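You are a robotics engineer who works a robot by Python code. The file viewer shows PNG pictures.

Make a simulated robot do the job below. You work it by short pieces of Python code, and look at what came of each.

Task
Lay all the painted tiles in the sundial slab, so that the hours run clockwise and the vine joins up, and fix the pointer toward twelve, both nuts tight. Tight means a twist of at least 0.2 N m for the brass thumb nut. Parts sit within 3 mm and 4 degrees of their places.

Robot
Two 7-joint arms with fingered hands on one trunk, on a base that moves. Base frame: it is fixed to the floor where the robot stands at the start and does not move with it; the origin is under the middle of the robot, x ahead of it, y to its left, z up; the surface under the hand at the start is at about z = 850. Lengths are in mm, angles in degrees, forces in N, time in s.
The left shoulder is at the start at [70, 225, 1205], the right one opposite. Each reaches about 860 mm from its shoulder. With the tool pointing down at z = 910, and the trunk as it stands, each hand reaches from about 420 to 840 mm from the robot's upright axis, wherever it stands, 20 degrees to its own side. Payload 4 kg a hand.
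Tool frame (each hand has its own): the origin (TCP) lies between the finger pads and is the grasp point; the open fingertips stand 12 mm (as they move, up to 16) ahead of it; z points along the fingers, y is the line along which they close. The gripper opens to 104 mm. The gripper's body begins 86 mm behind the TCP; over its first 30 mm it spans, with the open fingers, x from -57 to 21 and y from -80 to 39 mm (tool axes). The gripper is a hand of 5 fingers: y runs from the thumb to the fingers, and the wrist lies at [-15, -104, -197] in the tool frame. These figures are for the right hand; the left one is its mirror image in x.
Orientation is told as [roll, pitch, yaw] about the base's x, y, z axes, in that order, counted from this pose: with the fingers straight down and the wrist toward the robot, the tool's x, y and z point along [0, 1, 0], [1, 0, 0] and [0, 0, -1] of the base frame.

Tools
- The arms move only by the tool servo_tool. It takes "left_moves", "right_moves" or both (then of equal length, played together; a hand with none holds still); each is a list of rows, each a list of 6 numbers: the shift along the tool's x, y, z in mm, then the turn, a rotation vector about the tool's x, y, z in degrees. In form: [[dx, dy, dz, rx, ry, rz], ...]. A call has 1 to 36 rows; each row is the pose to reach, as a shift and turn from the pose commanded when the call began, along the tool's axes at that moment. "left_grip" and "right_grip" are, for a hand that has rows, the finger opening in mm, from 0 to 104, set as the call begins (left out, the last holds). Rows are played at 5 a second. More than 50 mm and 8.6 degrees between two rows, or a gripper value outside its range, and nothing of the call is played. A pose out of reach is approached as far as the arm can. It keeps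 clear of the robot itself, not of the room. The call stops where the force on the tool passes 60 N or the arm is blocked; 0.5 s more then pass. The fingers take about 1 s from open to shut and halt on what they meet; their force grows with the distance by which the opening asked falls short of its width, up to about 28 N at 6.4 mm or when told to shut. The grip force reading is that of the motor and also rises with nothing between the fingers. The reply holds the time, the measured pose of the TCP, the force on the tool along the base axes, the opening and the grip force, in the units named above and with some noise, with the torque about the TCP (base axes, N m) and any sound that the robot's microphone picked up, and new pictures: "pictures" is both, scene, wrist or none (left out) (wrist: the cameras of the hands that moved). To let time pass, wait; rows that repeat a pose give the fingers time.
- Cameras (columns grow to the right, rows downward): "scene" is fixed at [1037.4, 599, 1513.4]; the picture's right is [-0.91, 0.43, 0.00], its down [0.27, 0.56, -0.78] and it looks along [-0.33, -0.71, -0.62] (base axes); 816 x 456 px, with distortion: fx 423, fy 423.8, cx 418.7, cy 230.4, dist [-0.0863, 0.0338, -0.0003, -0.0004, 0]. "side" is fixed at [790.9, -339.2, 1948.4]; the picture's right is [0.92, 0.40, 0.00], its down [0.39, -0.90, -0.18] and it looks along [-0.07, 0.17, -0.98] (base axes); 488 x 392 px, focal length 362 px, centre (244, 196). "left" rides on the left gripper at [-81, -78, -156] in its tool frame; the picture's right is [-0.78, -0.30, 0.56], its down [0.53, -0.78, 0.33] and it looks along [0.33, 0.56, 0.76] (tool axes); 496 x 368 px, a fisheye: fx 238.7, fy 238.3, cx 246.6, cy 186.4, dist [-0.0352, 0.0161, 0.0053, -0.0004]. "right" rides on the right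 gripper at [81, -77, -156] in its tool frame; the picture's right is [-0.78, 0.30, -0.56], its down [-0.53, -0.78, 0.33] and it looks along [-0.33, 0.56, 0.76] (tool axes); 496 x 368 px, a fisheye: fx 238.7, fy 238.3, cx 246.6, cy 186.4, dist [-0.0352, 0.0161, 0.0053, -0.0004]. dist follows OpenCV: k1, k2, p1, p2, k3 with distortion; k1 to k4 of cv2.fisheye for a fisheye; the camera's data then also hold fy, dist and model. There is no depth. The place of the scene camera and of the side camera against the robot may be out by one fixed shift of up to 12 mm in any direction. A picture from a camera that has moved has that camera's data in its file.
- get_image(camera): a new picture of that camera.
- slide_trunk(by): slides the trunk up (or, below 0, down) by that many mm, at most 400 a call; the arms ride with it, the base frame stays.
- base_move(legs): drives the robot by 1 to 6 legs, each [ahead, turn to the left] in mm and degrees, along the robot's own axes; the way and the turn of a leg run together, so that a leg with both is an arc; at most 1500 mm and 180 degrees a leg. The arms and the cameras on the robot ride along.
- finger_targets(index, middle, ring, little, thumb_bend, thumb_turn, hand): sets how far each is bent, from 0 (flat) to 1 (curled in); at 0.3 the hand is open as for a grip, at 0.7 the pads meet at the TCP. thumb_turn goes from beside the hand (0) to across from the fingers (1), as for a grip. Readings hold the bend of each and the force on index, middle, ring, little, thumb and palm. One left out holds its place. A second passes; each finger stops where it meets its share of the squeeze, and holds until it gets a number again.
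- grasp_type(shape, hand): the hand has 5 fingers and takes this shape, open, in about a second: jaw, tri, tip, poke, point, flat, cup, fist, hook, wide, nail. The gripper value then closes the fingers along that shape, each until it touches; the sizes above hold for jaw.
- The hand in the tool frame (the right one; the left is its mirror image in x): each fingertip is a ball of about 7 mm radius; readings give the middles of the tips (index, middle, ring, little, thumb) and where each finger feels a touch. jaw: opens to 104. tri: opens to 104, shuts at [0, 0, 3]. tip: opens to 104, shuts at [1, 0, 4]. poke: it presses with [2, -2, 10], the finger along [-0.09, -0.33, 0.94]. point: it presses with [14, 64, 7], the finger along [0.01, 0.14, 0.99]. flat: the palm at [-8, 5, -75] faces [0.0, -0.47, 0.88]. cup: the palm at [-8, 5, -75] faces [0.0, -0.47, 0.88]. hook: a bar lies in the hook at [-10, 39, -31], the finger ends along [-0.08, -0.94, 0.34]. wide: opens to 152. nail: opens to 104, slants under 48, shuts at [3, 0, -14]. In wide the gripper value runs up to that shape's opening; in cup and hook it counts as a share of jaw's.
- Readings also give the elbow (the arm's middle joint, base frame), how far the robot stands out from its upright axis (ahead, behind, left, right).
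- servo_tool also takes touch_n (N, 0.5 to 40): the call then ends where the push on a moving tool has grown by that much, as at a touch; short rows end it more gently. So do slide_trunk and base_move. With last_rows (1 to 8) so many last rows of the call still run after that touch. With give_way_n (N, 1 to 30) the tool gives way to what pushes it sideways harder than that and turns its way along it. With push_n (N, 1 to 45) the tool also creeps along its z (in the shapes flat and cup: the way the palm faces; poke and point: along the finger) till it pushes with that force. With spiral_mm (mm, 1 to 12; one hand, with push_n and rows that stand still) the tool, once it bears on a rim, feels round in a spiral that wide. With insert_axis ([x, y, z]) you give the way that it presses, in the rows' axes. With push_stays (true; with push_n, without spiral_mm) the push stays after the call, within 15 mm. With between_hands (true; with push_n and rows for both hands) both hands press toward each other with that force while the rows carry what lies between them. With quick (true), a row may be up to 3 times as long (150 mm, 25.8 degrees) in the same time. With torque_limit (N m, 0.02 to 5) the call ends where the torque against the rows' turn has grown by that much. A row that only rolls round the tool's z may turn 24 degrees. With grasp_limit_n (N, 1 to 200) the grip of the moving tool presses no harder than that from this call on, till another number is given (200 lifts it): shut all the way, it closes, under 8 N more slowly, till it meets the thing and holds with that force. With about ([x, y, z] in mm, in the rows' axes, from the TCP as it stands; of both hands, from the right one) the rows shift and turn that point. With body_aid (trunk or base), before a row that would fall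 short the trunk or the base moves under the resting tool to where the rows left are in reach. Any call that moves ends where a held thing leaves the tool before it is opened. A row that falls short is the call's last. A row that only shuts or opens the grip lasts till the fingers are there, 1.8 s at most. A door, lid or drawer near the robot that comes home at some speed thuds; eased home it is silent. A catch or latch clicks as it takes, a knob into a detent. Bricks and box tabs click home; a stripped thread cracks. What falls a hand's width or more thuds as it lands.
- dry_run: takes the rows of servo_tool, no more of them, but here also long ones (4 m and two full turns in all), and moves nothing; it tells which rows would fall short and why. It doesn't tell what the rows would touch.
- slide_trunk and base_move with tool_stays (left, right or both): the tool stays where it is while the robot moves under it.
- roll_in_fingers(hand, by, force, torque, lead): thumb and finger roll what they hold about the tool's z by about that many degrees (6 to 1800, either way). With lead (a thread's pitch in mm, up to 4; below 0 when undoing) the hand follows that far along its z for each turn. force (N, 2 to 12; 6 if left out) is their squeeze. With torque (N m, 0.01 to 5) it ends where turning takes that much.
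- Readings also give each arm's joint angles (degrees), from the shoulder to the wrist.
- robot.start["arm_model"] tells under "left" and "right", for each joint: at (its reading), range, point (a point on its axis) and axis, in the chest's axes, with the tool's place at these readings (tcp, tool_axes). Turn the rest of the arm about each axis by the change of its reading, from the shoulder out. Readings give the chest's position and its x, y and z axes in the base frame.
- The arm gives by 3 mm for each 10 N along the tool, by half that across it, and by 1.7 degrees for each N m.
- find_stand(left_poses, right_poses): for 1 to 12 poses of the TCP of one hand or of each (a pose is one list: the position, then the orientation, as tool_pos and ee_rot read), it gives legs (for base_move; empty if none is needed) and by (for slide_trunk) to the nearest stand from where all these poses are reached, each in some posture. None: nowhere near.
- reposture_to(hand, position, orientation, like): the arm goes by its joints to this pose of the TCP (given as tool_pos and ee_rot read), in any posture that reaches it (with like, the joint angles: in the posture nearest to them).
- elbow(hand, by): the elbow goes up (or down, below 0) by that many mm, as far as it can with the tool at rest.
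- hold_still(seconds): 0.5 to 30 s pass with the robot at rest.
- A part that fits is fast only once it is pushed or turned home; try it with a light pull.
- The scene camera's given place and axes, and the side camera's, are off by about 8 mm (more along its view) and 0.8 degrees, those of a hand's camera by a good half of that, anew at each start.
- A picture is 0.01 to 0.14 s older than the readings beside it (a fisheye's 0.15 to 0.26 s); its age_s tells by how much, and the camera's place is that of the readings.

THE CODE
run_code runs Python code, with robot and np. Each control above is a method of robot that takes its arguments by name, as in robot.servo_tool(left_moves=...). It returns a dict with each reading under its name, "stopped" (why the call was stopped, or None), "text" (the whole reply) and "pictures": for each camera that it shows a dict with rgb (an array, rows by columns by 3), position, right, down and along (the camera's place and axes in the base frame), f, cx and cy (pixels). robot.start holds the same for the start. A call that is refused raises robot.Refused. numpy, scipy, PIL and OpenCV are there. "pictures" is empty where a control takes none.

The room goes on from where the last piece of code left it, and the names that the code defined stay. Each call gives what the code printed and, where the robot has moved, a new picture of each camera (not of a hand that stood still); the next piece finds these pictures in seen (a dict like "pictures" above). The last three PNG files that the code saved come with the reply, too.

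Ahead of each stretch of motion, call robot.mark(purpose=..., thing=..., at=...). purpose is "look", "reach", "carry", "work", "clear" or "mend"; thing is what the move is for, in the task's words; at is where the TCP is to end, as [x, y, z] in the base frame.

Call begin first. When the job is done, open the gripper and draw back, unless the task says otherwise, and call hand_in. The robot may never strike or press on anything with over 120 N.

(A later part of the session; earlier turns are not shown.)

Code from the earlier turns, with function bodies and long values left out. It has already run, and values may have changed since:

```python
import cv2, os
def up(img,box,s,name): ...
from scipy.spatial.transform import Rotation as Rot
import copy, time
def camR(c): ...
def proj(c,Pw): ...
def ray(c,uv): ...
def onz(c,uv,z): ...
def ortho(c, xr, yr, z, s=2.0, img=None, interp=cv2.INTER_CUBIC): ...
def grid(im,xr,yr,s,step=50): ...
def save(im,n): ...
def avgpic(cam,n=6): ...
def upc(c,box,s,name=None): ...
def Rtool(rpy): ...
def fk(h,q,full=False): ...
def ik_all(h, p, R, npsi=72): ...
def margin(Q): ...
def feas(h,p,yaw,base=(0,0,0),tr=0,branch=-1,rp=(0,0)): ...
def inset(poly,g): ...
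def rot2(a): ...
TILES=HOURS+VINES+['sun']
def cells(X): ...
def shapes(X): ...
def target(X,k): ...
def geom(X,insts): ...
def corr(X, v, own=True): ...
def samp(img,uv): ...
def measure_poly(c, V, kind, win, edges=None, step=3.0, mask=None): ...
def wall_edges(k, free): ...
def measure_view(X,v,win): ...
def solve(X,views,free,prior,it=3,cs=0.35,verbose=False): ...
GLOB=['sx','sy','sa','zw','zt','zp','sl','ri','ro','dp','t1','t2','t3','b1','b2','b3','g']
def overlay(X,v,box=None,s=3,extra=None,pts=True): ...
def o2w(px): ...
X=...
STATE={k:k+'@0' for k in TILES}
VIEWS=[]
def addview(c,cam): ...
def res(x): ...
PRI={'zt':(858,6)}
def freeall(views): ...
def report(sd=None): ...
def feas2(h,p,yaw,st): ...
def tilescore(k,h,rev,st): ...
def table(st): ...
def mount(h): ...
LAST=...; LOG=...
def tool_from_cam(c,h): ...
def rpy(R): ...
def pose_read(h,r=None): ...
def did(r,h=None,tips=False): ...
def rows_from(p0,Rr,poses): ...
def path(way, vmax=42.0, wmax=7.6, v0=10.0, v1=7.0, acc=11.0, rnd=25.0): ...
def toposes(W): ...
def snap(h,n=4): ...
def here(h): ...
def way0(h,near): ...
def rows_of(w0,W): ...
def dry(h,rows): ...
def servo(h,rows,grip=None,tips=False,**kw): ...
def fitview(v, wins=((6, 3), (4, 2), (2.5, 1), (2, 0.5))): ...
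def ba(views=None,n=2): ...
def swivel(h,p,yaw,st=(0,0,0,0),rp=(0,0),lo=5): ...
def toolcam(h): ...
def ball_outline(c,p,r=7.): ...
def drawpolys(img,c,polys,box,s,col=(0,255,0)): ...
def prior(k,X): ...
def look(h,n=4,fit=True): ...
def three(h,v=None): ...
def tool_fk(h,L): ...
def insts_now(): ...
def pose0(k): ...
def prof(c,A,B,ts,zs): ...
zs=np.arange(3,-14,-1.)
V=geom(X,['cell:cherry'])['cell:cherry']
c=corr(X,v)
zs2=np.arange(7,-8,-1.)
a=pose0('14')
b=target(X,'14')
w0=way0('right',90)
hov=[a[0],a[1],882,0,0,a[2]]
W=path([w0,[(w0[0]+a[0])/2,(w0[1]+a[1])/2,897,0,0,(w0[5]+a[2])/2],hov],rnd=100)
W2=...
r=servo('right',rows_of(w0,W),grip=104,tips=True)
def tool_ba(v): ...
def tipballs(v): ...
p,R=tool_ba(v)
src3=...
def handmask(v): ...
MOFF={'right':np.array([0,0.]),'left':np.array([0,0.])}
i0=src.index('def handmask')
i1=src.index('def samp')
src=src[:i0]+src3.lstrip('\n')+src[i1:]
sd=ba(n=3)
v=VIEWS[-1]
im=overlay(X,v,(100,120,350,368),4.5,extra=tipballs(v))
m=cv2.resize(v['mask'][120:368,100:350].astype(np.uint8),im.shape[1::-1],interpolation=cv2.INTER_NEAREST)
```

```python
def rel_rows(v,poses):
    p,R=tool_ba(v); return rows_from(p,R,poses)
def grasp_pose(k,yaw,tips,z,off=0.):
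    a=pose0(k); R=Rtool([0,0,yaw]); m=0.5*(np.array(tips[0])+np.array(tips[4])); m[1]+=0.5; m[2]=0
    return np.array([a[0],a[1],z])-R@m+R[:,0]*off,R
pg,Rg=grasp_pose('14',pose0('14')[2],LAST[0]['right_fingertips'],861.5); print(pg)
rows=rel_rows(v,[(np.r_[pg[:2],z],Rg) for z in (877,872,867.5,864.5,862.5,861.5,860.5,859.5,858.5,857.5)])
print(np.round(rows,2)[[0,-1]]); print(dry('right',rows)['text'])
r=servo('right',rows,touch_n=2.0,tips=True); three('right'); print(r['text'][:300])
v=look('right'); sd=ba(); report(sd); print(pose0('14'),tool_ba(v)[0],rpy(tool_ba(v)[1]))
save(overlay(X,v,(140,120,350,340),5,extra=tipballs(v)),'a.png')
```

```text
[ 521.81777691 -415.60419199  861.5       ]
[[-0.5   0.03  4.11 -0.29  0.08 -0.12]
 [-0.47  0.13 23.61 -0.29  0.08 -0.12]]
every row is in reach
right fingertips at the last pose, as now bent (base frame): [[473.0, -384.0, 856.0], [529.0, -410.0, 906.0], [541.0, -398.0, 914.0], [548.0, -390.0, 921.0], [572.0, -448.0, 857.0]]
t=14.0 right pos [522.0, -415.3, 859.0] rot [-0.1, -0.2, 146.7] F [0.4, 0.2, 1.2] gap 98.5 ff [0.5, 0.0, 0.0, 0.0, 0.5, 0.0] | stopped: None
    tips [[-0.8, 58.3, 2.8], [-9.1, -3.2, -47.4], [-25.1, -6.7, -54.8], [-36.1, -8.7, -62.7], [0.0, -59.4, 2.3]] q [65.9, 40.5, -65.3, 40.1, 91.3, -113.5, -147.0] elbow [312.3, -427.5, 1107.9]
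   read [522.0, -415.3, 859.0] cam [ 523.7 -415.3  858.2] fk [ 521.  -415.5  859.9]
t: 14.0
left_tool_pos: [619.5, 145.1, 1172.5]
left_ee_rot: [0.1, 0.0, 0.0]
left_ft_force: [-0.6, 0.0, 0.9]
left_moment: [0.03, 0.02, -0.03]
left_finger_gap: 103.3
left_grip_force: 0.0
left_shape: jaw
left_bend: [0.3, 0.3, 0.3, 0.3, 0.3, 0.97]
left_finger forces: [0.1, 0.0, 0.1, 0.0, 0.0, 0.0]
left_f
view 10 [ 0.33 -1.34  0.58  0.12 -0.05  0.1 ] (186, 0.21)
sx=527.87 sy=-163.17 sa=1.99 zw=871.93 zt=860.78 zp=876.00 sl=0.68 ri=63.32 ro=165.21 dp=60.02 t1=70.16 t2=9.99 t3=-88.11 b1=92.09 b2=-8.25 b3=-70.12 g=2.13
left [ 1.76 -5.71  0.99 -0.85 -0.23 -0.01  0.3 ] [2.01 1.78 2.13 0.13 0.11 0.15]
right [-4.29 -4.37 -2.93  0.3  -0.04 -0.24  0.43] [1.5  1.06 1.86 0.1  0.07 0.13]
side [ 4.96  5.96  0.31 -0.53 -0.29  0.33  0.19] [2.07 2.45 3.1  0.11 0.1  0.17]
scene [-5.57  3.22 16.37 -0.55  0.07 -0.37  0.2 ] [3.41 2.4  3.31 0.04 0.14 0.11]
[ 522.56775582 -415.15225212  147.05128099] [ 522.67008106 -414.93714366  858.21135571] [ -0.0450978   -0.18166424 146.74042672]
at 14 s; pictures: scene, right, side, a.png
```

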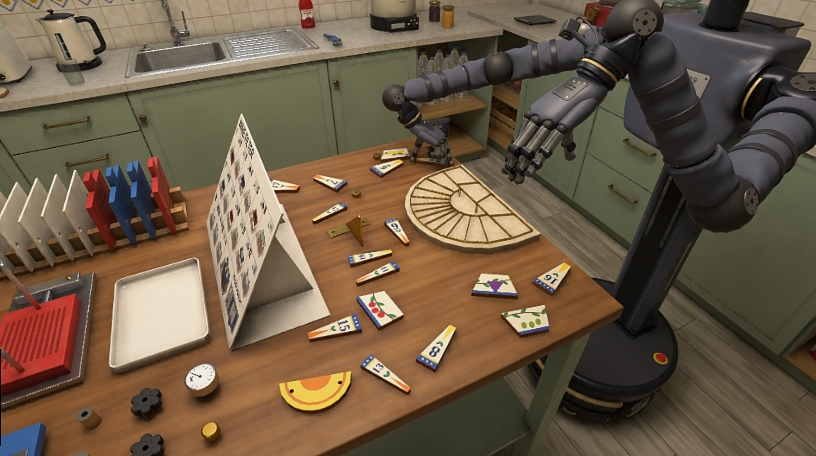

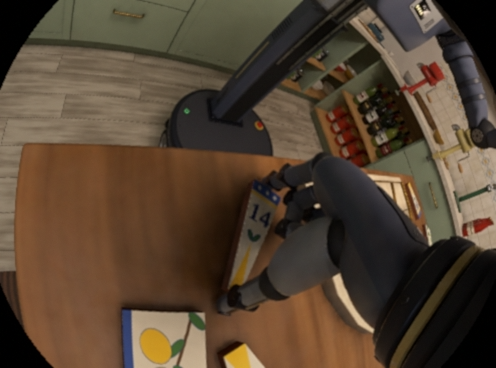

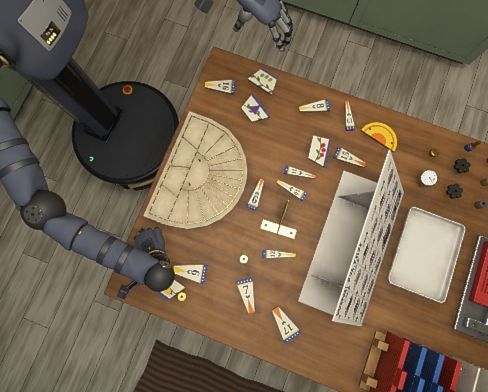

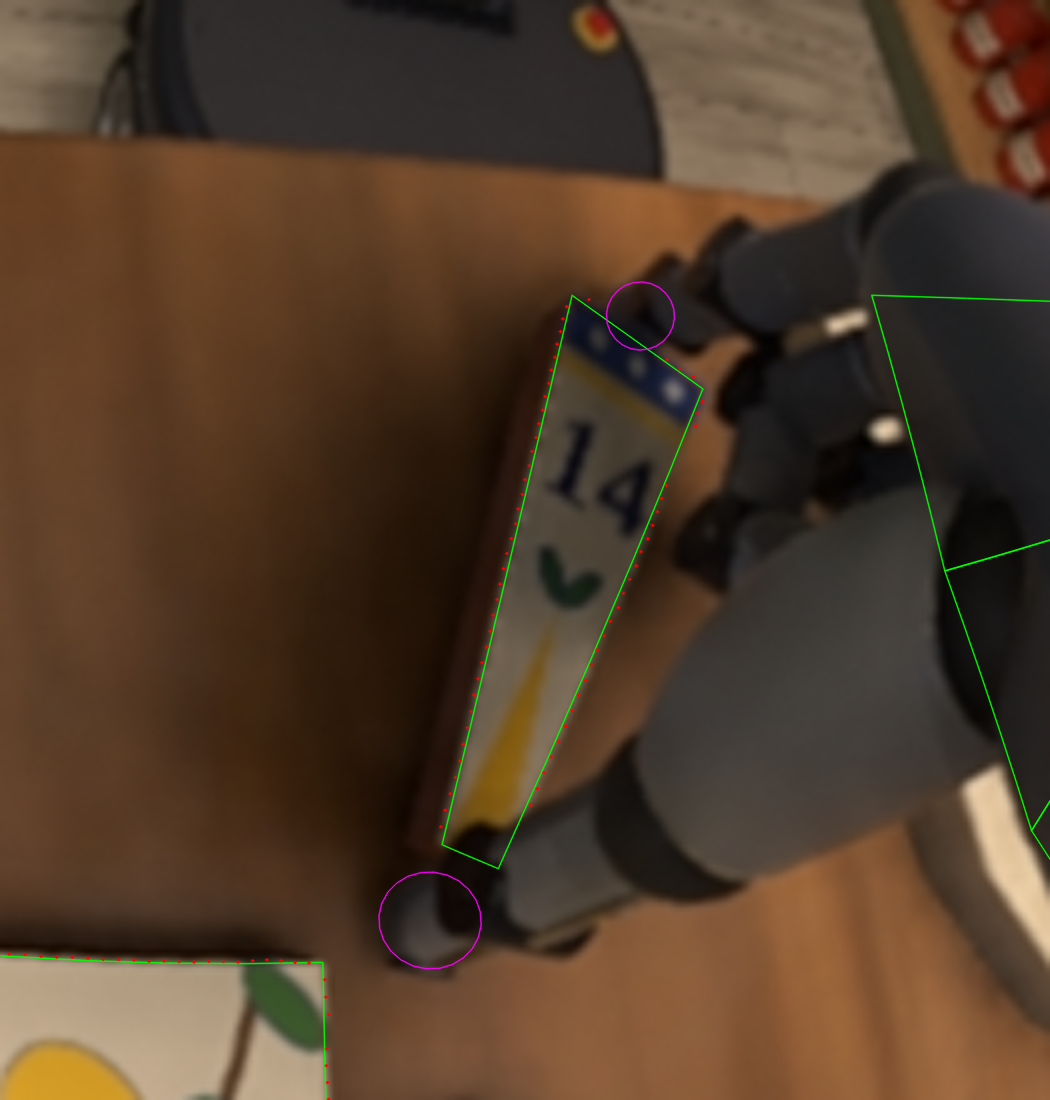

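```python
PRI['zt']=(859.2,0.25)
# separate bias for the blue edges; blend the three pose sources for each hand view
src=src.replace("return np.c_[ia,ib,t,o,nr,w][ok]","return np.c_[ia,ib,t,o,nr,w,(blue*1. if kind=='tile' else 0*w)][ok]")
src=src.replace("r=((uv-O[:,3:5])*nr).sum(1)+X[bk]*ist","ck=v['cam']+'c'; r=((uv-O[:,3:5])*nr).sum(1)+X[bk]*ist+X[ck]*O[:,8]")
src=src.replace("if bk in idx: J[:,idx[bk]]=ist","if bk in idx: J[:,idx[bk]]=ist\n            if ck in idx: J[:,idx[ck]]=O[:,8]")
open('vis.py','w').write(src); exec(src)
for cam in ('left','right','side','scene'): X[cam+'c']=0.
def prior(k,X):
    for cam in ('left','right'):
        if k.startswith(cam): return (0,0.4) if k[-1] in 'bc' else ((0,4.) if int(k[-1])<3 else (0,0.4))
    for cam in ('side','scene'):
        if k.startswith(cam): return (0,0.4) if k[-1] in 'bc' else ((0,9.) if int(k[-1])<3 else (0,0.6))
    if k[0]=='v' and '_' in k: return (0,0.6) if int(k[-1])<3 else (0,0.07)
    if k in PRI: return PRI[k]
    return X[k],20.
def freeall(views):
    f=list(GLOB)+[c+s for c in ('left','right','side','scene') for s in '012345bc']
    f+=[k+s for k in sorted({k for v in views for k in v['insts'] if '@' in k}) for s in 'xya']
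    f+=['v%d_%d'%(v['id'],i) for v in views for i in range(6) if 'v%d_0'%v['id'] in X]
    return f
def report(sd=None):
    print(' '.join('%s=%.2f'%(k,X[k]) for k in GLOB))
    for c in ('left','right'): print(c,np.round([X[c+s] for s in '012345bc'],2), np.round([sd[c+s] for s in '012345'],2) if sd and c+'0' in sd else '')
def blend(v):
    h=v['cam']; v.setdefault('pos_raw',v['position'].copy()); v['position']=v['pos_raw']
    pc,R=tool_from_cam(v,h); L=v['read']; p=(pc+np.array(L[h+'_tool_pos'])+tool_fk(h,L)[0])/3
    v['position']=v['pos_raw']+p-pc
for u in VIEWS:
    if u['cam'] in('left','right'): blend(u)
def look(h,n=4,fit=True):
    c=snap(h,n); v=addview(c,h); v['read']=LOG[-1]; blend(v)
    if fit: print('view',v['id'],*fitview(v))
    return v
for u in VIEWS: measure_view(X,u,2.5)
solve(X,VIEWS,freeall(VIEWS),prior,4,1.0)
sd=ba(n=3); report(sd); v=VIEWS[-1]; p,R=tool_ba(v); print(pose0('14'),p,rpy(R))
def srcs():
    for u in VIEWS:
        if u['cam']=='right':
            p,R=tool_ba(u); w=dict(u,position=u['pos_raw'])
            print(u['id'],'-read',(p-u['read']['right_tool_pos']).round(1),'-cam',(p-tool_from_cam(w,'right')[0]).round(1),'-fk',(p-tool_fk('right',u['read'])[0]).round(1),u['rms'])
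srcs()
print('tile in tool',R.T@(np.r_[pose0('14')[:2],X['zt']]-p))
r=servo('right',[[0,0,-2.2,0,0,0]])
r=servo('right',[[0,0,0,0,0,0]],grip=0,grasp_limit_n=10,tips=True); print({k:r[k] for k in r if k.startswith('right') and ('touch' in k or 'grip' in k or 'bend' in k)})
v=look('right'); sd=ba(); p,R=tool_ba(v); print(pose0('14'),p,rpy(R))
save(overlay(X,v,(140,120,350,340),5,extra=tipballs(v)),'a.png')
```

```text
sx=526.82 sy=-163.99 sa=1.98 zw=870.38 zt=859.23 zp=876.00 sl=0.68 ri=63.16 ro=164.94 dp=59.97 t1=70.08 t2=10.01 t3=-87.97 b1=91.98 b2=-8.23 b3=-69.97 g=2.10
left [ 4.7  -3.97  2.11 -0.86 -0.21 -0.    0.29  0.05] [1.59 1.4  1.1  0.13 0.11 0.14]
right [-5.76 -3.77 -1.18  0.29 -0.05 -0.23  0.45 -0.14] [0.46 0.55 0.76 0.1  0.07 0.13]
[ 521.33835038 -415.48336624  147.06345101] [ 521.73318922 -415.08980926  858.90791307] [ -0.04217048  -0.18169272 146.73901178]
1 -read [0.1 0.9 0.9] -cam [-0.7 -0.5  0.1] -fk [0.8 0.2 0.5] (628, 0.2)
4 -read [ 1.   1.7 -0.4] -cam [-0.8  0.   1.3] -fk [ 1.4 -0.1 -0.5] (555, 0.12)
5 -read [-0.4  0.5 -0.6] -cam [ 0.1 -0.9  0.9] -fk [ 0.3 -1.1  0.1] (527, 0.16)
6 -read [ 0.3  0.3 -0.3] -cam [-1.3 -0.6  0.2] -fk [ 0.1 -0.4 -0.6] (443, 0.15)
9 -read [ 0.1  0.2 -0.5] -cam [-0.2 -0.2 -0.2] -fk [ 1.3 -0.3 -1.2] (198, 0.13)
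10 -read [-0.3  0.2 -0.1] -cam [-2.   0.2  0.7] -fk [ 1.2  0.2 -0.5] (186, 0.17)
tile in tool [ 0.54543122  0.11531279 -0.32207244]
t=14.5 right pos [521.9, -415.7, 861.1] rot [0.0, -0.1, 146.8] F [-1.1, -0.5, -0.2] gap 98.5 ff [0.1, 0.0, 0.1, 0.0, 0.0, 0.0] | stopped: None
t=15.6 right pos [522.1, -415.7, 861.6] rot [-0.1, 0.0, 146.7] F [0.8, -0.5, 0.0] gap 92.4 ff [9.6, 0.0, 0.0, 0.0, 10.3, 0.0] | stopped: None
    tips [[-0.4, 54.7, 4.3], [-8.6, -3.7, -51.6], [-25.1, -6.7, -60.0], [-35.7, -7.1, -67.5], [-0.2, -54.9, 2.6]] q [66.1, 40.7, -65.2, 40.5, 91.3, -113.7, -146.8] elbow [312.8, -427.5, 1108.2]
{'right_grip_force': 9.4, 'right_bend': [0.33, 0.96, 0.98, 1.0, 0.36, 0.98], 'right_touch': [[1.2, 48.7, -0.2], None, None, None, [-0.7, -48.9, -1.4]]}
view 11 [ 0.    0.38  1.04  0.04 -0.08  0.01] (195, 0.24)
[ 521.46397282 -415.52578532  147.0900438 ] [ 521.99006094 -415.44456758  860.9452636 ] [ -0.1281876  -0.0925775 146.7817514]
at 16 s; pictures: scene, right, side, a.png
```

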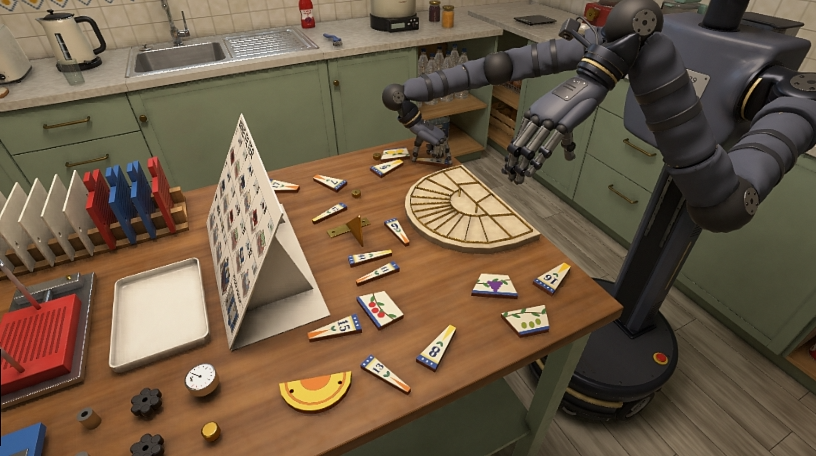

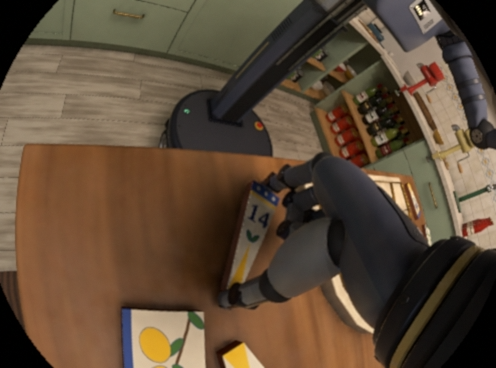

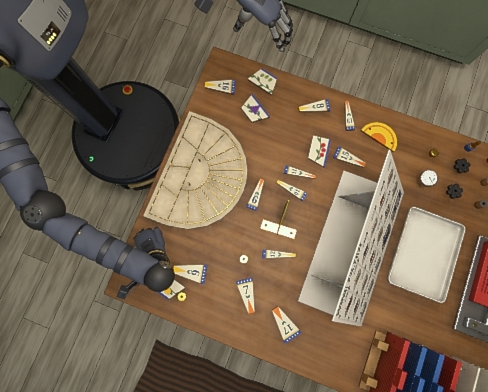

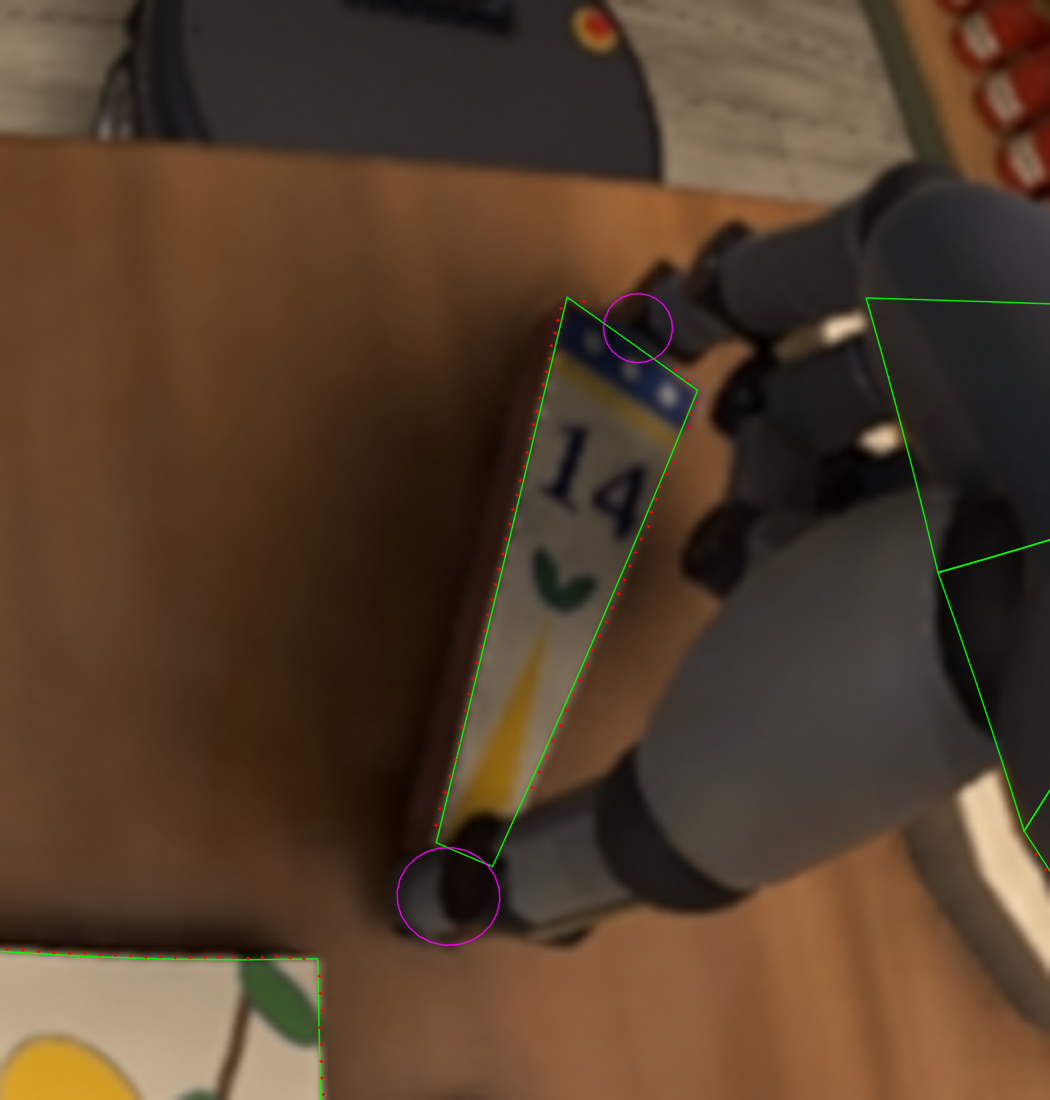

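```python
def blend(v):
    h=v['cam']; v.setdefault('pos_raw',v['position'].copy()); v['position']=v['pos_raw']
    pc,R=tool_from_cam(v,h); L=v['read']; p=0.2*pc+0.55*np.array(L[h+'_tool_pos'])+0.25*tool_fk(h,L)[0]
    v['position']=v['pos_raw']+p-pc
for u in VIEWS:
    if u['cam'] in('left','right'): blend(u)
def Rz(a): return Rot.from_euler('z',a,degrees=True).as_matrix()
def held_init(v,k):
    p,R=tool_ba(v); a=pose0(k); return R.T@(np.array([a[0],a[1],X['zt']])-p),R.T@Rz(a[2])
def held_poly(k,Hh): S=shapes(X)[k][0]; return np.c_[S,np.zeros(len(S))]@Hh[1].T+Hh[0]
def inhand(v,k,H0,sig=(2,2,0.4,2,0.5,2),wins=(3,2,1.5,1.5),quiet=False):
    # sig: tile's own axes: shift u,v,w (mm), turn about u,v,w (deg)
    h=v['cam']; tc=toolcam(h); tc['rgb']=v['rgb']; mask=v.get('hmask',v['mask']); sig=np.array(sig,float); x=np.zeros(6)
    mk=lambda x:(H0[0]+H0[1]@x[:3],H0[1]@Rot.from_rotvec(np.radians(x[3:])).as_matrix())
    S=shapes(X)[k][0]; S=np.c_[S,np.zeros(len(S))]
    for win in wins:
        O=measure_poly(tc,held_poly(k,mk(x)),'tile',win,mask=mask,name=k,step=2.5)
        L=S[O[:,0].astype(int)]*(1-O[:,2:3])+S[O[:,1].astype(int)]*O[:,2:3]
        def rr(x):
            t,R=mk(x); return ((proj(tc,L@R.T+t)-O[:,3:5])*O[:,5:7]).sum(1)+X[h+'b']+X[h+'c']*O[:,8]
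        for it in range(4):
            r=rr(x); J=np.stack([(rr(x+e*1e-3)-r)/1e-3 for e in np.eye(6)],1); w=O[:,7]/(1+(r/(0.25*win))**2)/0.5**2
            x=x-np.linalg.solve(J.T@(J*w[:,None])+np.diag(1/sig**2),J.T@(w*r)+x/sig**2)
    Hh=mk(x)
    if not quiet: print('   in hand: change',x.round(2),'origin',Hh[0].round(2),'n',len(O),'rms',round(1.48*np.median(np.abs(rr(x))),2),'per edge',[int((O[:,0]==i).sum()) for i in range(min(4,len(S)))])
    v['held_obs']=O
    return Hh
def look_held(h,k,H0,n=4,**kw):
    c=snap(h,n); v=addview(c,h); v['read']=LOG[-1]; blend(v); v['hmask']=handmask(v); v['mask']=v['hmask']
    Hh=inhand(v,k,H0,**kw); V=held_poly(k,Hh); V=np.r_[V,V-Hh[1][:,2]*10]
    m=np.zeros(v['mask'].shape,np.uint8); cv2.fillConvexPoly(m,cv2.convexHull(proj(toolcam(h),V).round().astype(np.int32)),1)
    v['mask']=v['hmask']|(cv2.dilate(m,np.ones((9,9),np.uint8))>0); v['held']=(k,Hh)
    print('view',v['id'],*fitview(v,((3,2),(2,1),(1.5,.4))))
    return v,Hh
def held_world(v,Hh):
    p,R=tool_ba(v); t=p+R@Hh[0]; Rw=R@Hh[1]; return t,Rw
def place_pose(k,Hh,zbot):
    b=target(X,k); R=Rz(b[2])@Hh[1].T; return np.array([b[0],b[1],zbot+10])-R@Hh[0],R
def asway(p,R,near):
    e=rpy(R); e[2]=(e[2]-near+180)%360-180+near; return np.r_[p,e]
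v=VIEWS[-1]; H0=held_init(v,'14'); Hg=inhand(v,'14',H0); print(H0[0])
STATE['14']=None
ZF=X['zw']-2
w0=asway(*tool_ba(v),147); w1=asway(*place_pose('14',Hg,ZF+11),-26); print(w0,w1)
W=path([w0,np.r_[w0[:2],918,w0[3:]],np.r_[w1[:2],918,w1[3:]],w1],v0=8,rnd=40); print(len(W)); rows=rows_of(w0,W); t=dry('right',rows)['text']; print(t)
if t.startswith('every'):
    robot.mark(purpose='carry',thing='hour tile 14',at=[float(x) for x in place_pose('14',Hg,ZF)[0]])
    r=servo('right',rows,tips=True)
    v,Hh=look_held('right','14',Hg)
    t,Rw=held_world(v,Hh); print('tile',t,Rot.from_matrix(Rw).as_euler('ZYX',degrees=True),'target',target(X,'14'))
    p,R=tool_ba(v); save(overlay(X,v,(120,100,370,350),5,extra=[held_poly('14',Hh)@R.T+p]),'a.png')
```

```text
in hand: change [-0.27 -0.03  0.07 -1.86 -0.08 -0.02] origin [0.3  0.1  1.62] n 81 rms 0.12 per edge [0, 33, 5, 43]
[0.33862938 0.372652   1.69550772]
[ 521.96152461 -415.45127736  860.92929944   -0.1281876    -0.0925775   146.7817514 ] [ 628.42154924 -214.04366215  890.99296001    1.73536586   -0.00713197  -26.23096313]
28
every row is in reach
right fingertips at the last pose, as now bent (base frame): [[677.0, -238.0, 886.0], [621.0, -222.0, 942.0], [610.0, -235.0, 950.0], [605.0, -245.0, 956.0], [579.0, -190.0, 887.0]]
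t=21.7 right pos [627.4, -214.2, 890.7] rot [1.5, -0.1, -26.4] F [0.1, 0.8, -0.7] gap 91.2 ff [10.2, 0.0, 0.1, 0.1, 10.4, 0.0] | stopped: None
    tips [[0.5, 53.5, 4.1], [-9.4, -1.7, -59.1], [-25.1, -4.5, -66.0], [-36.9, -6.7, -70.2], [0.7, -54.0, 3.0]] q [62.3, 38.0, -71.3, 92.4, 32.7, -82.3, 79.2] elbow [313.6, -415.5, 1084.9]
   in hand: change [ 0.04  0.21 -0.01  1.37  0.02 -0.63] origin [0.52 0.15 1.64] n 69 rms 0.1 per edge [0, 23, 4, 42]
view 12 [ 2.72 -0.85  0.2  -0.   -0.6  -0.13] (700, 0.44)
tile [ 628.70039166 -214.30996038  889.32432242] [-26.35491496   0.37643643   1.29753998] target [ 628.66956863 -213.77356904  -25.93645556]
at 22 s; pictures: scene, right, side, a.png
```

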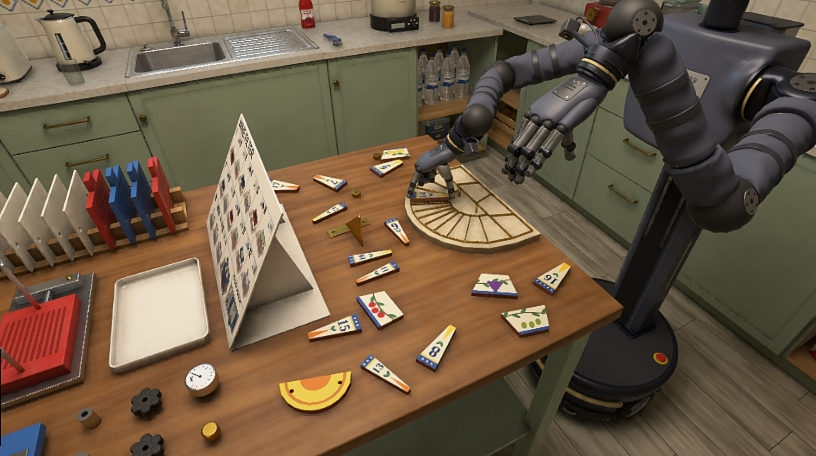

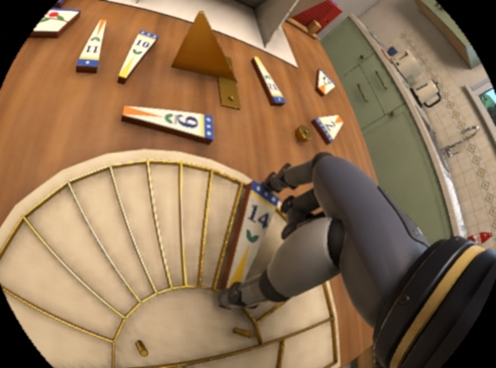

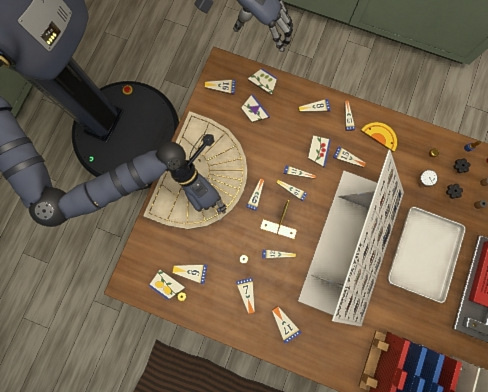

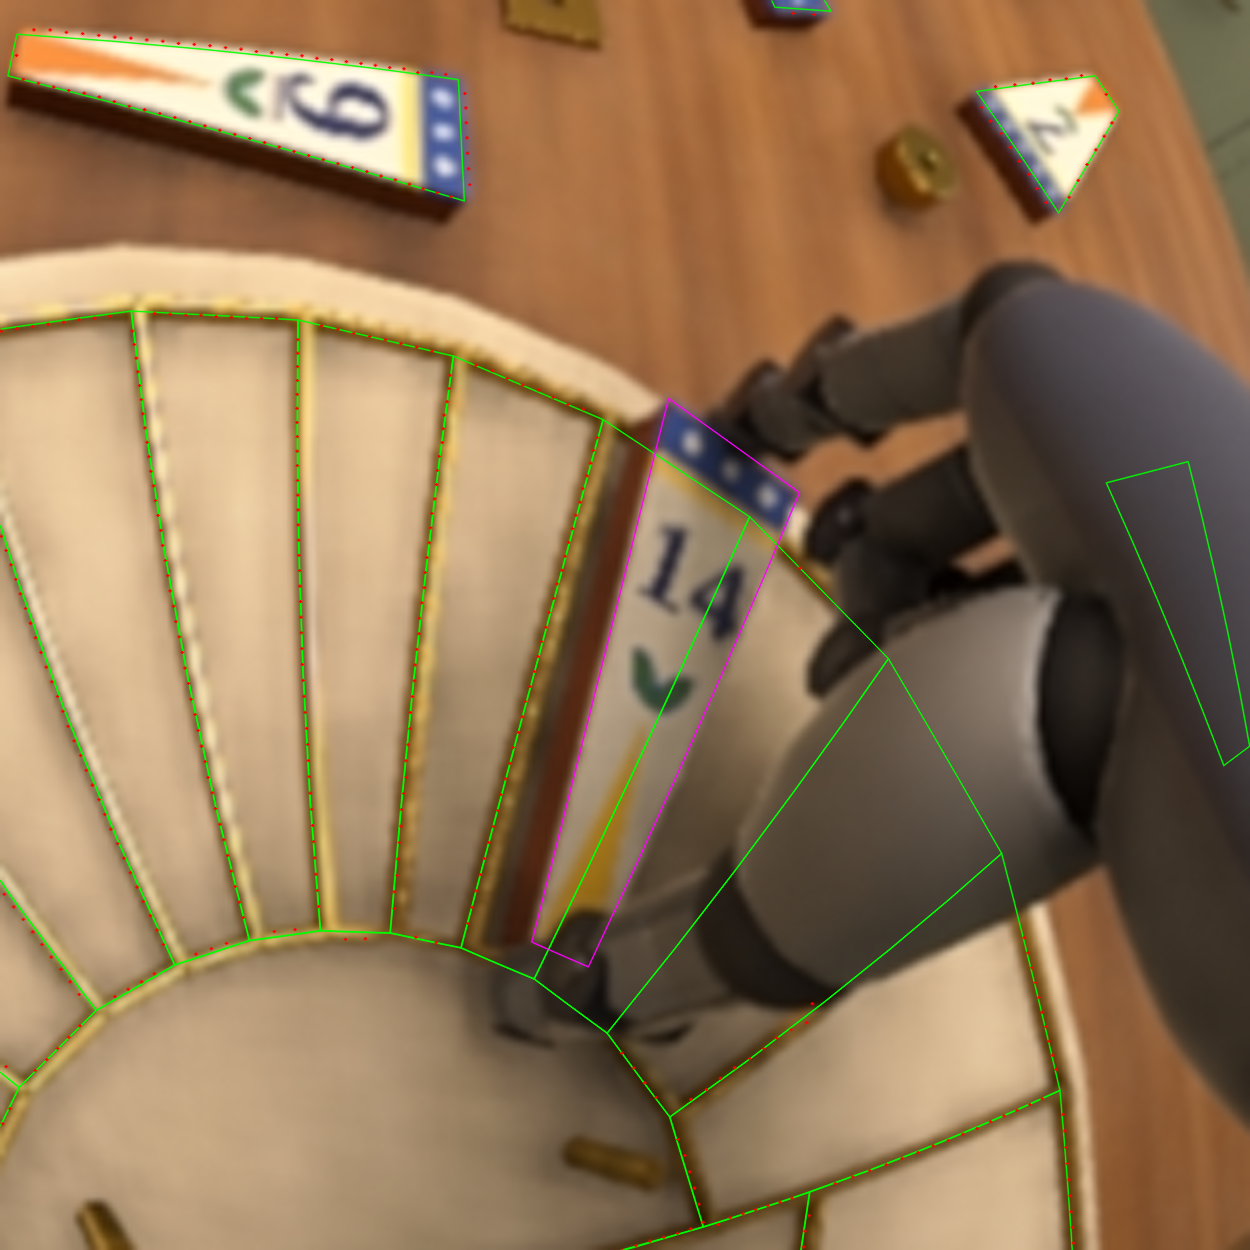

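```python
src4=r'''
from scipy.special import erf
WALL={'t':1.6,'h':4.,'left':0.9,'right':1.1,'side':0.7,'scene':0.7}
def lin(v):
    return ((np.clip(v['rgb'],0,255)/255.)**2.2).astype(np.float32)
def measure_wall(c,V,win,edges,mask,img,cost=False):
    H,W=img.shape[:2]; n=len(V); uvV=proj(c,V); q=(V-c['position'])@camR(c).T; rows=[]
    if (q[:,2]/np.linalg.norm(q,axis=1)<0.3).any(): return np.zeros((0,9))
    for i in edges:
        j=(i+1)%n; L=np.linalg.norm(uvV[j]-uvV[i]); mg=4.
        if L<10: continue
        m=max(1,int((L-2*mg)/7)); 
        for t in (mg+(np.arange(m)+0.5)*(L-2*mg)/m)/L: rows.append((i,j,t,(L-2*mg)/m))
    if not rows: return np.zeros((0,9))
    rows=np.array(rows); ia=rows[:,0].astype(int); ib=rows[:,1].astype(int); t=rows[:,2:3]
    Pw=V[ia]*(1-t)+V[ib]*t; uv=proj(c,Pw); D=V[ib]-V[ia]; D/=np.linalg.norm(D,axis=1,keepdims=True)
    d=proj(c,Pw+D*0.5)-uv; d/=np.linalg.norm(d,axis=1,keepdims=True); nr=np.stack([d[:,1],-d[:,0]],1)
    N=np.stack([-D[:,1],D[:,0],0*D[:,0]],1); N*=np.sign(((Pw-c['position'])*N).sum(1))[:,None]
    nr*=np.sign(((proj(c,Pw+N)-uv)*nr).sum(1))[:,None]
    f=lambda a,b:((proj(c,Pw+N*a*WALL['t']/2+np.array([0,0,b*WALL['h']/2]))-uv)*nr).sum(1)
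    s0,s1,s2=f(-1,-1),f(-1,1),f(1,1); s0=np.minimum(s0,s1)
    ss=np.arange(-8,8.01,0.5); al=np.linspace(-.4,.4,5)
    G=uv[:,None,None,:]+ss[None,:,None,None]*nr[:,None,None,:]+al[None,None,:,None]*(d*rows[:,3:4])[:,None,None,:]
    pr=samp(img,G).mean(2); sg=WALL[c['cam']]; offs=np.arange(-win-0.25,win+0.26,0.25)
    u=ss[None,None,:]-offs[None,:,None]; Ph=lambda s:0.5*(1+erf((u-s[:,None,None])/(sg*1.4142)))
    a,b,e=Ph(s0),Ph(s1),Ph(s2); B=np.stack([1-a,a-b,b-e,e],-1)
    wt=np.clip(np.minimum(ss[None]-s0[:,None]+2.5*sg+win*0.6+1.2,s2[:,None]+2.5*sg+win*0.6+1.2-ss[None]),0,1)
    fl=np.median(np.where(wt[...,None]>0,pr,np.nan)[:,:,:],1) if False else np.stack([np.percentile(p[w_>0],65,axis=0) for p,w_ in zip(pr,wt)])
    y=pr/np.maximum(fl[:,None,:],1e-3)
    lam=np.array([0.05,1.5,0.03,0.05]); mu=np.array([[1,1,1],[.22,.15,.03],[.9,.85,.3],[1,1,1.]])
    A=np.einsum('nosk,ns,nosl->nokl',B,wt,B)+np.diag(lam); rhs=np.einsum('nosk,ns,nsc->nokc',B,wt,y)+lam[:,None]*mu
    co=np.linalg.solve(A,rhs); E=((np.einsum('nosk,nokc->nosc',B,co)-y[:,None])**2*wt[:,None,:,None]).sum((2,3))+(lam[:,None]*(co-mu)**2).sum((2,3))
    k=np.clip(np.argmin(E,1),1,len(offs)-2); r=np.arange(len(k)); e0,e1,e2=E[r,k-1],E[r,k],E[r,k+1]
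    off=offs[k]+0.25*np.clip(0.5*(e0-e2)/np.maximum(e0-2*e1+e2,1e-9),-1,1)
    E0=(((y-(y*wt[...,None]).sum(1,keepdims=True)/wt.sum(1)[:,None,None])**2)*wt[...,None]).sum((1,2))
    ok=(e1<=e0)&(e1<=e2)&(uv[:,0]>7)&(uv[:,0]<W-8)&(uv[:,1]>7)&(uv[:,1]<H-8)&(e1<0.5*E0)
    for sft in(-3,0,3):
        z=uv+nr*sft; ok&=~mask[np.clip(z[:,1].round().astype(int),0,H-1),np.clip(z[:,0].round().astype(int),0,W-1)]
    if cost: return np.c_[e1,co[r,k,1],co[r,k,2],s1-s0][~mask[np.clip(uv[:,1].round().astype(int),0,H-1),np.clip(uv[:,0].round().astype(int),0,W-1)]&(uv[:,0]>7)&(uv[:,1]<H-8)]
    return np.c_[ia,ib,t,uv+off[:,None]*nr,nr,np.clip(rows[:,3]/4,0.5,2),0*off][ok]
'''
exec(src4)
v=VIEWS[-1]; c=corr(X,v); free=[k[5:] for k in v['insts'] if k.startswith('cell:')]; V=geom(X,v['insts'])
def wcost(img): return np.concatenate([m for m in [measure_wall(c,V['cell:'+k],2.,wall_edges(k,free),v['mask'],img,True) for k in free if wall_edges(k,free)] if m.shape[1]==4+4])
for gam in (2.2,):
  img=lin(v)
  for sg in (0.8,1.0,1.2):
    for tw in (1.2,1.6,2.0,2.5):
        o=[]
        for hw in (3,4,5,6):
            WALL.update(t=tw,h=hw,right=sg); m=wcost(img); o.append(np.median(m[:,0]))
        print(sg,tw,np.round(o,3))
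print(np.median(m[m[:,-1]>2],0))
save(upc(v,(120,140,280,310),8),'a.png')
```

```text
0.8 1.2 [1.148 1.026 0.746 0.54 ]
0.8 1.6 [1.241 0.945 0.671 0.474]
0.8 2.0 [1.164 0.857 0.541 0.387]
0.8 2.5 [1.113 0.807 0.503 0.469]
1.0 1.2 [1.286 1.129 0.891 0.666]
1.0 1.6 [1.286 1.023 0.805 0.539]
1.0 2.0 [1.207 0.99  0.714 0.538]
1.0 2.5 [1.219 0.992 0.695 0.624]
1.2 1.2 [1.363 1.225 0.999 0.838]
1.2 1.6 [1.321 1.184 0.937 0.827]
1.2 2.0 [1.311 1.154 0.913 0.779]
1.2 2.5 [1.4   1.169 0.893 0.853]
[ 0.51634575  0.15596183  0.04919113 -0.11706043  1.06588798  1.0626014   0.62354042  2.68329875]
at 22 s; pictures: a.png
```

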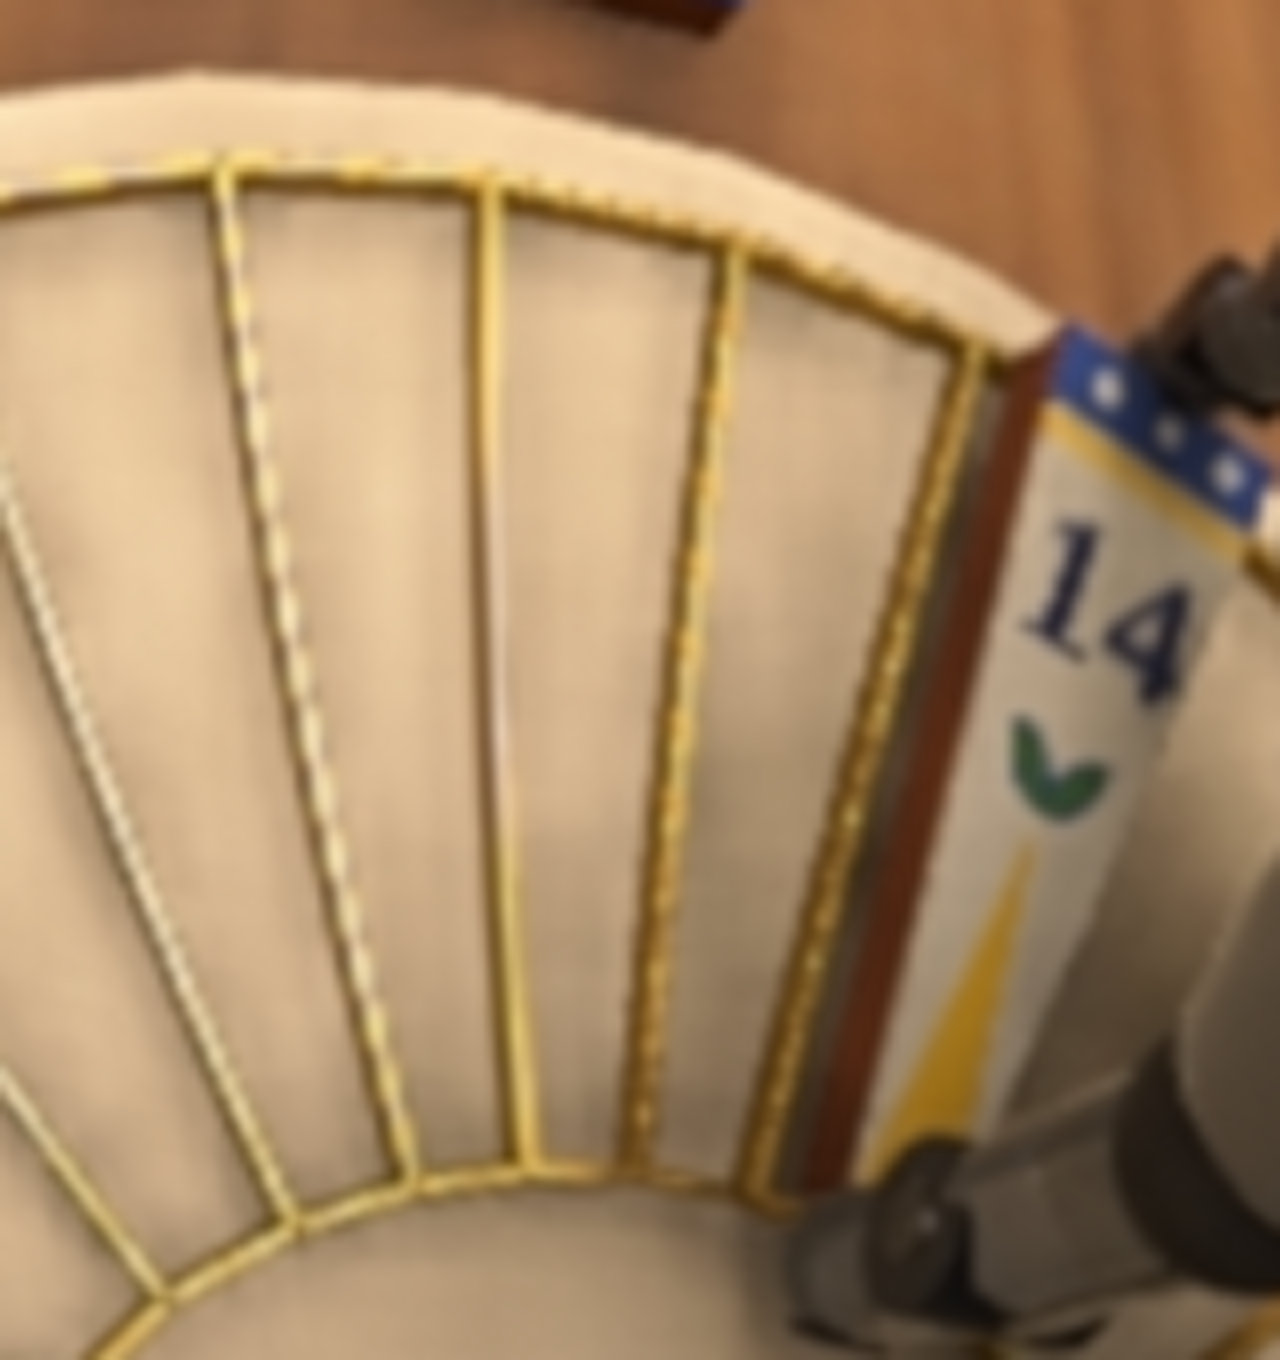

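```python
src4=src4.replace("WALL={'t':1.6","WALL={'gam':2.2,'t':1.6").replace("**2.2).astype","**WALL['gam']).astype").replace("[.9,.85,.3],[1,1,1.]])","[.9,.85,.3],[1,1,1.]])**(WALL['gam']/2.2)").replace("return np.c_[e1,","return np.c_[e1/E0,")
exec(src4)
def wc(v):
    c=corr(X,v); free=[k[5:] for k in v['insts'] if k.startswith('cell:')]; V=geom(X,v['insts']); img=lin(v)
    return np.concatenate([m for m in [measure_wall(c,V['cell:'+k],2.,wall_edges(k,free),v['mask'],img,True) for k in free if wall_edges(k,free)] if m.shape[1]==8])
for u in (VIEWS[-1],VIEWS[6]):
  for gam in (1.0,2.2):
    best=[]
    for sg in (0.6,0.8,1.0):
        for tw in (1.2,1.6,2.0,2.5):
            for hw in (4,5,6,7):
                WALL.update(t=tw,h=hw,right=sg,gam=gam); m=wc(u); best.append((round(float(np.median(m[:,0])),4),sg,tw,hw))
    print(u['id'],gam,sorted(best)[:5])
```

```text
12 1.0 [(0.0294, 0.8, 1.6, 6), (0.0298, 0.8, 2.0, 5), (0.0342, 0.8, 1.2, 6), (0.0343, 0.8, 2.0, 6), (0.0359, 0.8, 1.6, 5)]
12 2.2 [(0.0368, 0.8, 1.6, 7), (0.0373, 0.6, 1.6, 7), (0.0389, 0.6, 2.0, 6), (0.039, 0.6, 2.0, 7), (0.0415, 0.8, 1.2, 7)]
6 1.0 [(0.0359, 0.6, 2.5, 4), (0.0415, 0.8, 2.5, 5), (0.0417, 0.8, 2.5, 4), (0.0424, 0.8, 2.0, 6), (0.0425, 0.6, 2.0, 4)]
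6 2.2 [(0.0361, 0.6, 2.5, 5), (0.037, 0.6, 2.5, 6), (0.041, 0.6, 2.0, 6), (0.0415, 0.6, 2.0, 7), (0.0432, 0.6, 2.5, 7)]
at 22 s; pictures: none, as the robot has not moved
```

```python
WALL.update(t=1.9,h=5.,right=0.8,left=0.7,side=0.55,scene=0.55,gam=1.0)
src=src.replace("o=measure_poly(c,V[k],'wall',win,e,mask=v['mask']) if e else []","o=measure_wall(c,V[k],win,e,v['mask'],img) if e else []")
src=src.replace("    v['obs']={}\n","    v['obs']={}; img=lin(v)\n")
src=src.replace("""        if k.startswith('cell:'):
            p=C[k[5:]][0]@Rs.T""","""        if k=='slab':
            O_=C['sun'][0]*(X['ro']+X['rim'])/X['ri']; p=np.r_[O_,[[-X['dp']-X['rim2'],X['ro']+X['rim']],[-X['dp']-X['rim2'],-X['ro']-X['rim']]]]
            V[k]=np.c_[p@Rs.T+[X['sx'],X['sy']],np.full(len(p),X['zf'])]
        elif k.startswith('cell:'):
            p=C[k[5:]][0]@Rs.T""")
src=src.replace("'b3','g']","'b3','g','rim','rim2','zf']").replace("else: blue=ia<0; tip=ia>=0","elif name=='slab': blue=ia<0; tip=ia<0\n        else: blue=ia<0; tip=ia>=0")
open('vis.py','w').write(src); exec(src)
X.update(rim=14.,rim2=14.,zf=868.)
def insts_now(): return [s for s in STATE.values() if s]+['cell:'+k for k in TILES if not (STATE[k] and '@1' in STATE[k])]+['slab']
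for u in VIEWS:
    if 'slab' not in u['insts']: u['insts'].append('slab')
t0=time.time()
for win,cs in ((2.5,1),(2,.5)):
    for u in VIEWS: measure_view(X,u,win)
    solve(X,VIEWS,freeall(VIEWS),prior,3,cs)
sd=ba(n=2); report(sd); print(time.time()-t0); srcs()
v=VIEWS[-1]; t,Rw=held_world(v,Hh); print('tile',t,Rot.from_matrix(Rw).as_euler('ZYX',degrees=True),'target',target(X,'14'))
save(overlay(X,v,(0,60,370,368),4),'a.png'); save(overlay(X,VIEWS[6],(180,0,400,180),6),'b.png')
```

```text
sx=526.82 sy=-163.85 sa=1.94 zw=870.61 zt=859.24 zp=876.00 sl=0.68 ri=63.06 ro=164.86 dp=59.95 t1=70.06 t2=9.99 t3=-87.91 b1=91.96 b2=-8.32 b3=-69.91 g=2.06 rim=13.36 rim2=12.88 zf=866.79
left [ 5.49 -2.46  2.76 -0.71 -0.23 -0.    0.28  0.02] [1.33 1.16 1.   0.12 0.1  0.12]
right [-5.53 -3.78 -0.84  0.33 -0.11 -0.24  0.43 -0.13] [0.33 0.48 0.62 0.08 0.05 0.1 ]
8.419248104095459
1 -read [-0.2  0.4  0.9] -cam [-1.  -1.   0.2] -fk [ 0.5 -0.2  0.5] (591, 0.15)
4 -read [ 0.8  1.5 -0.3] -cam [-1.  -0.2  1.4] -fk [ 1.2 -0.3 -0.3] (483, 0.16)
5 -read [-0.4  0.2 -0.4] -cam [ 0.1 -1.2  1. ] -fk [ 0.3 -1.4  0.3] (463, 0.19)
6 -read [ 0.3 -0.  -0.2] -cam [-1.3 -0.9  0.3] -fk [ 0.2 -0.7 -0.4] (363, 0.2)
9 -read [ 0.1  0.1 -0.2] -cam [-0.1 -0.3  0.1] -fk [ 1.4 -0.4 -0.9] (216, 0.15)
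10 -read [-0.3  0.   0.3] -cam [-2. -0.  1.] -fk [ 1.2  0.  -0.1] (217, 0.16)
11 -read [-0.1  0.3 -0.7] -cam [-1.   0.2 -0.4] -fk [ 0.9  0.3 -1.3] (218, 0.2)
12 -read [ 0.4  0.4 -0.1] -cam [-0.1  1.   1.4] -fk [ 0.3 -0.6 -0.1] (409, 0.13)
tile [ 628.16596984 -213.34338217  888.92909158] [-26.48736687   0.08433452   0.97827373] target [ 628.66746741 -213.37929977  -25.93167901]
at 22 s; pictures: a.png, b.png
```

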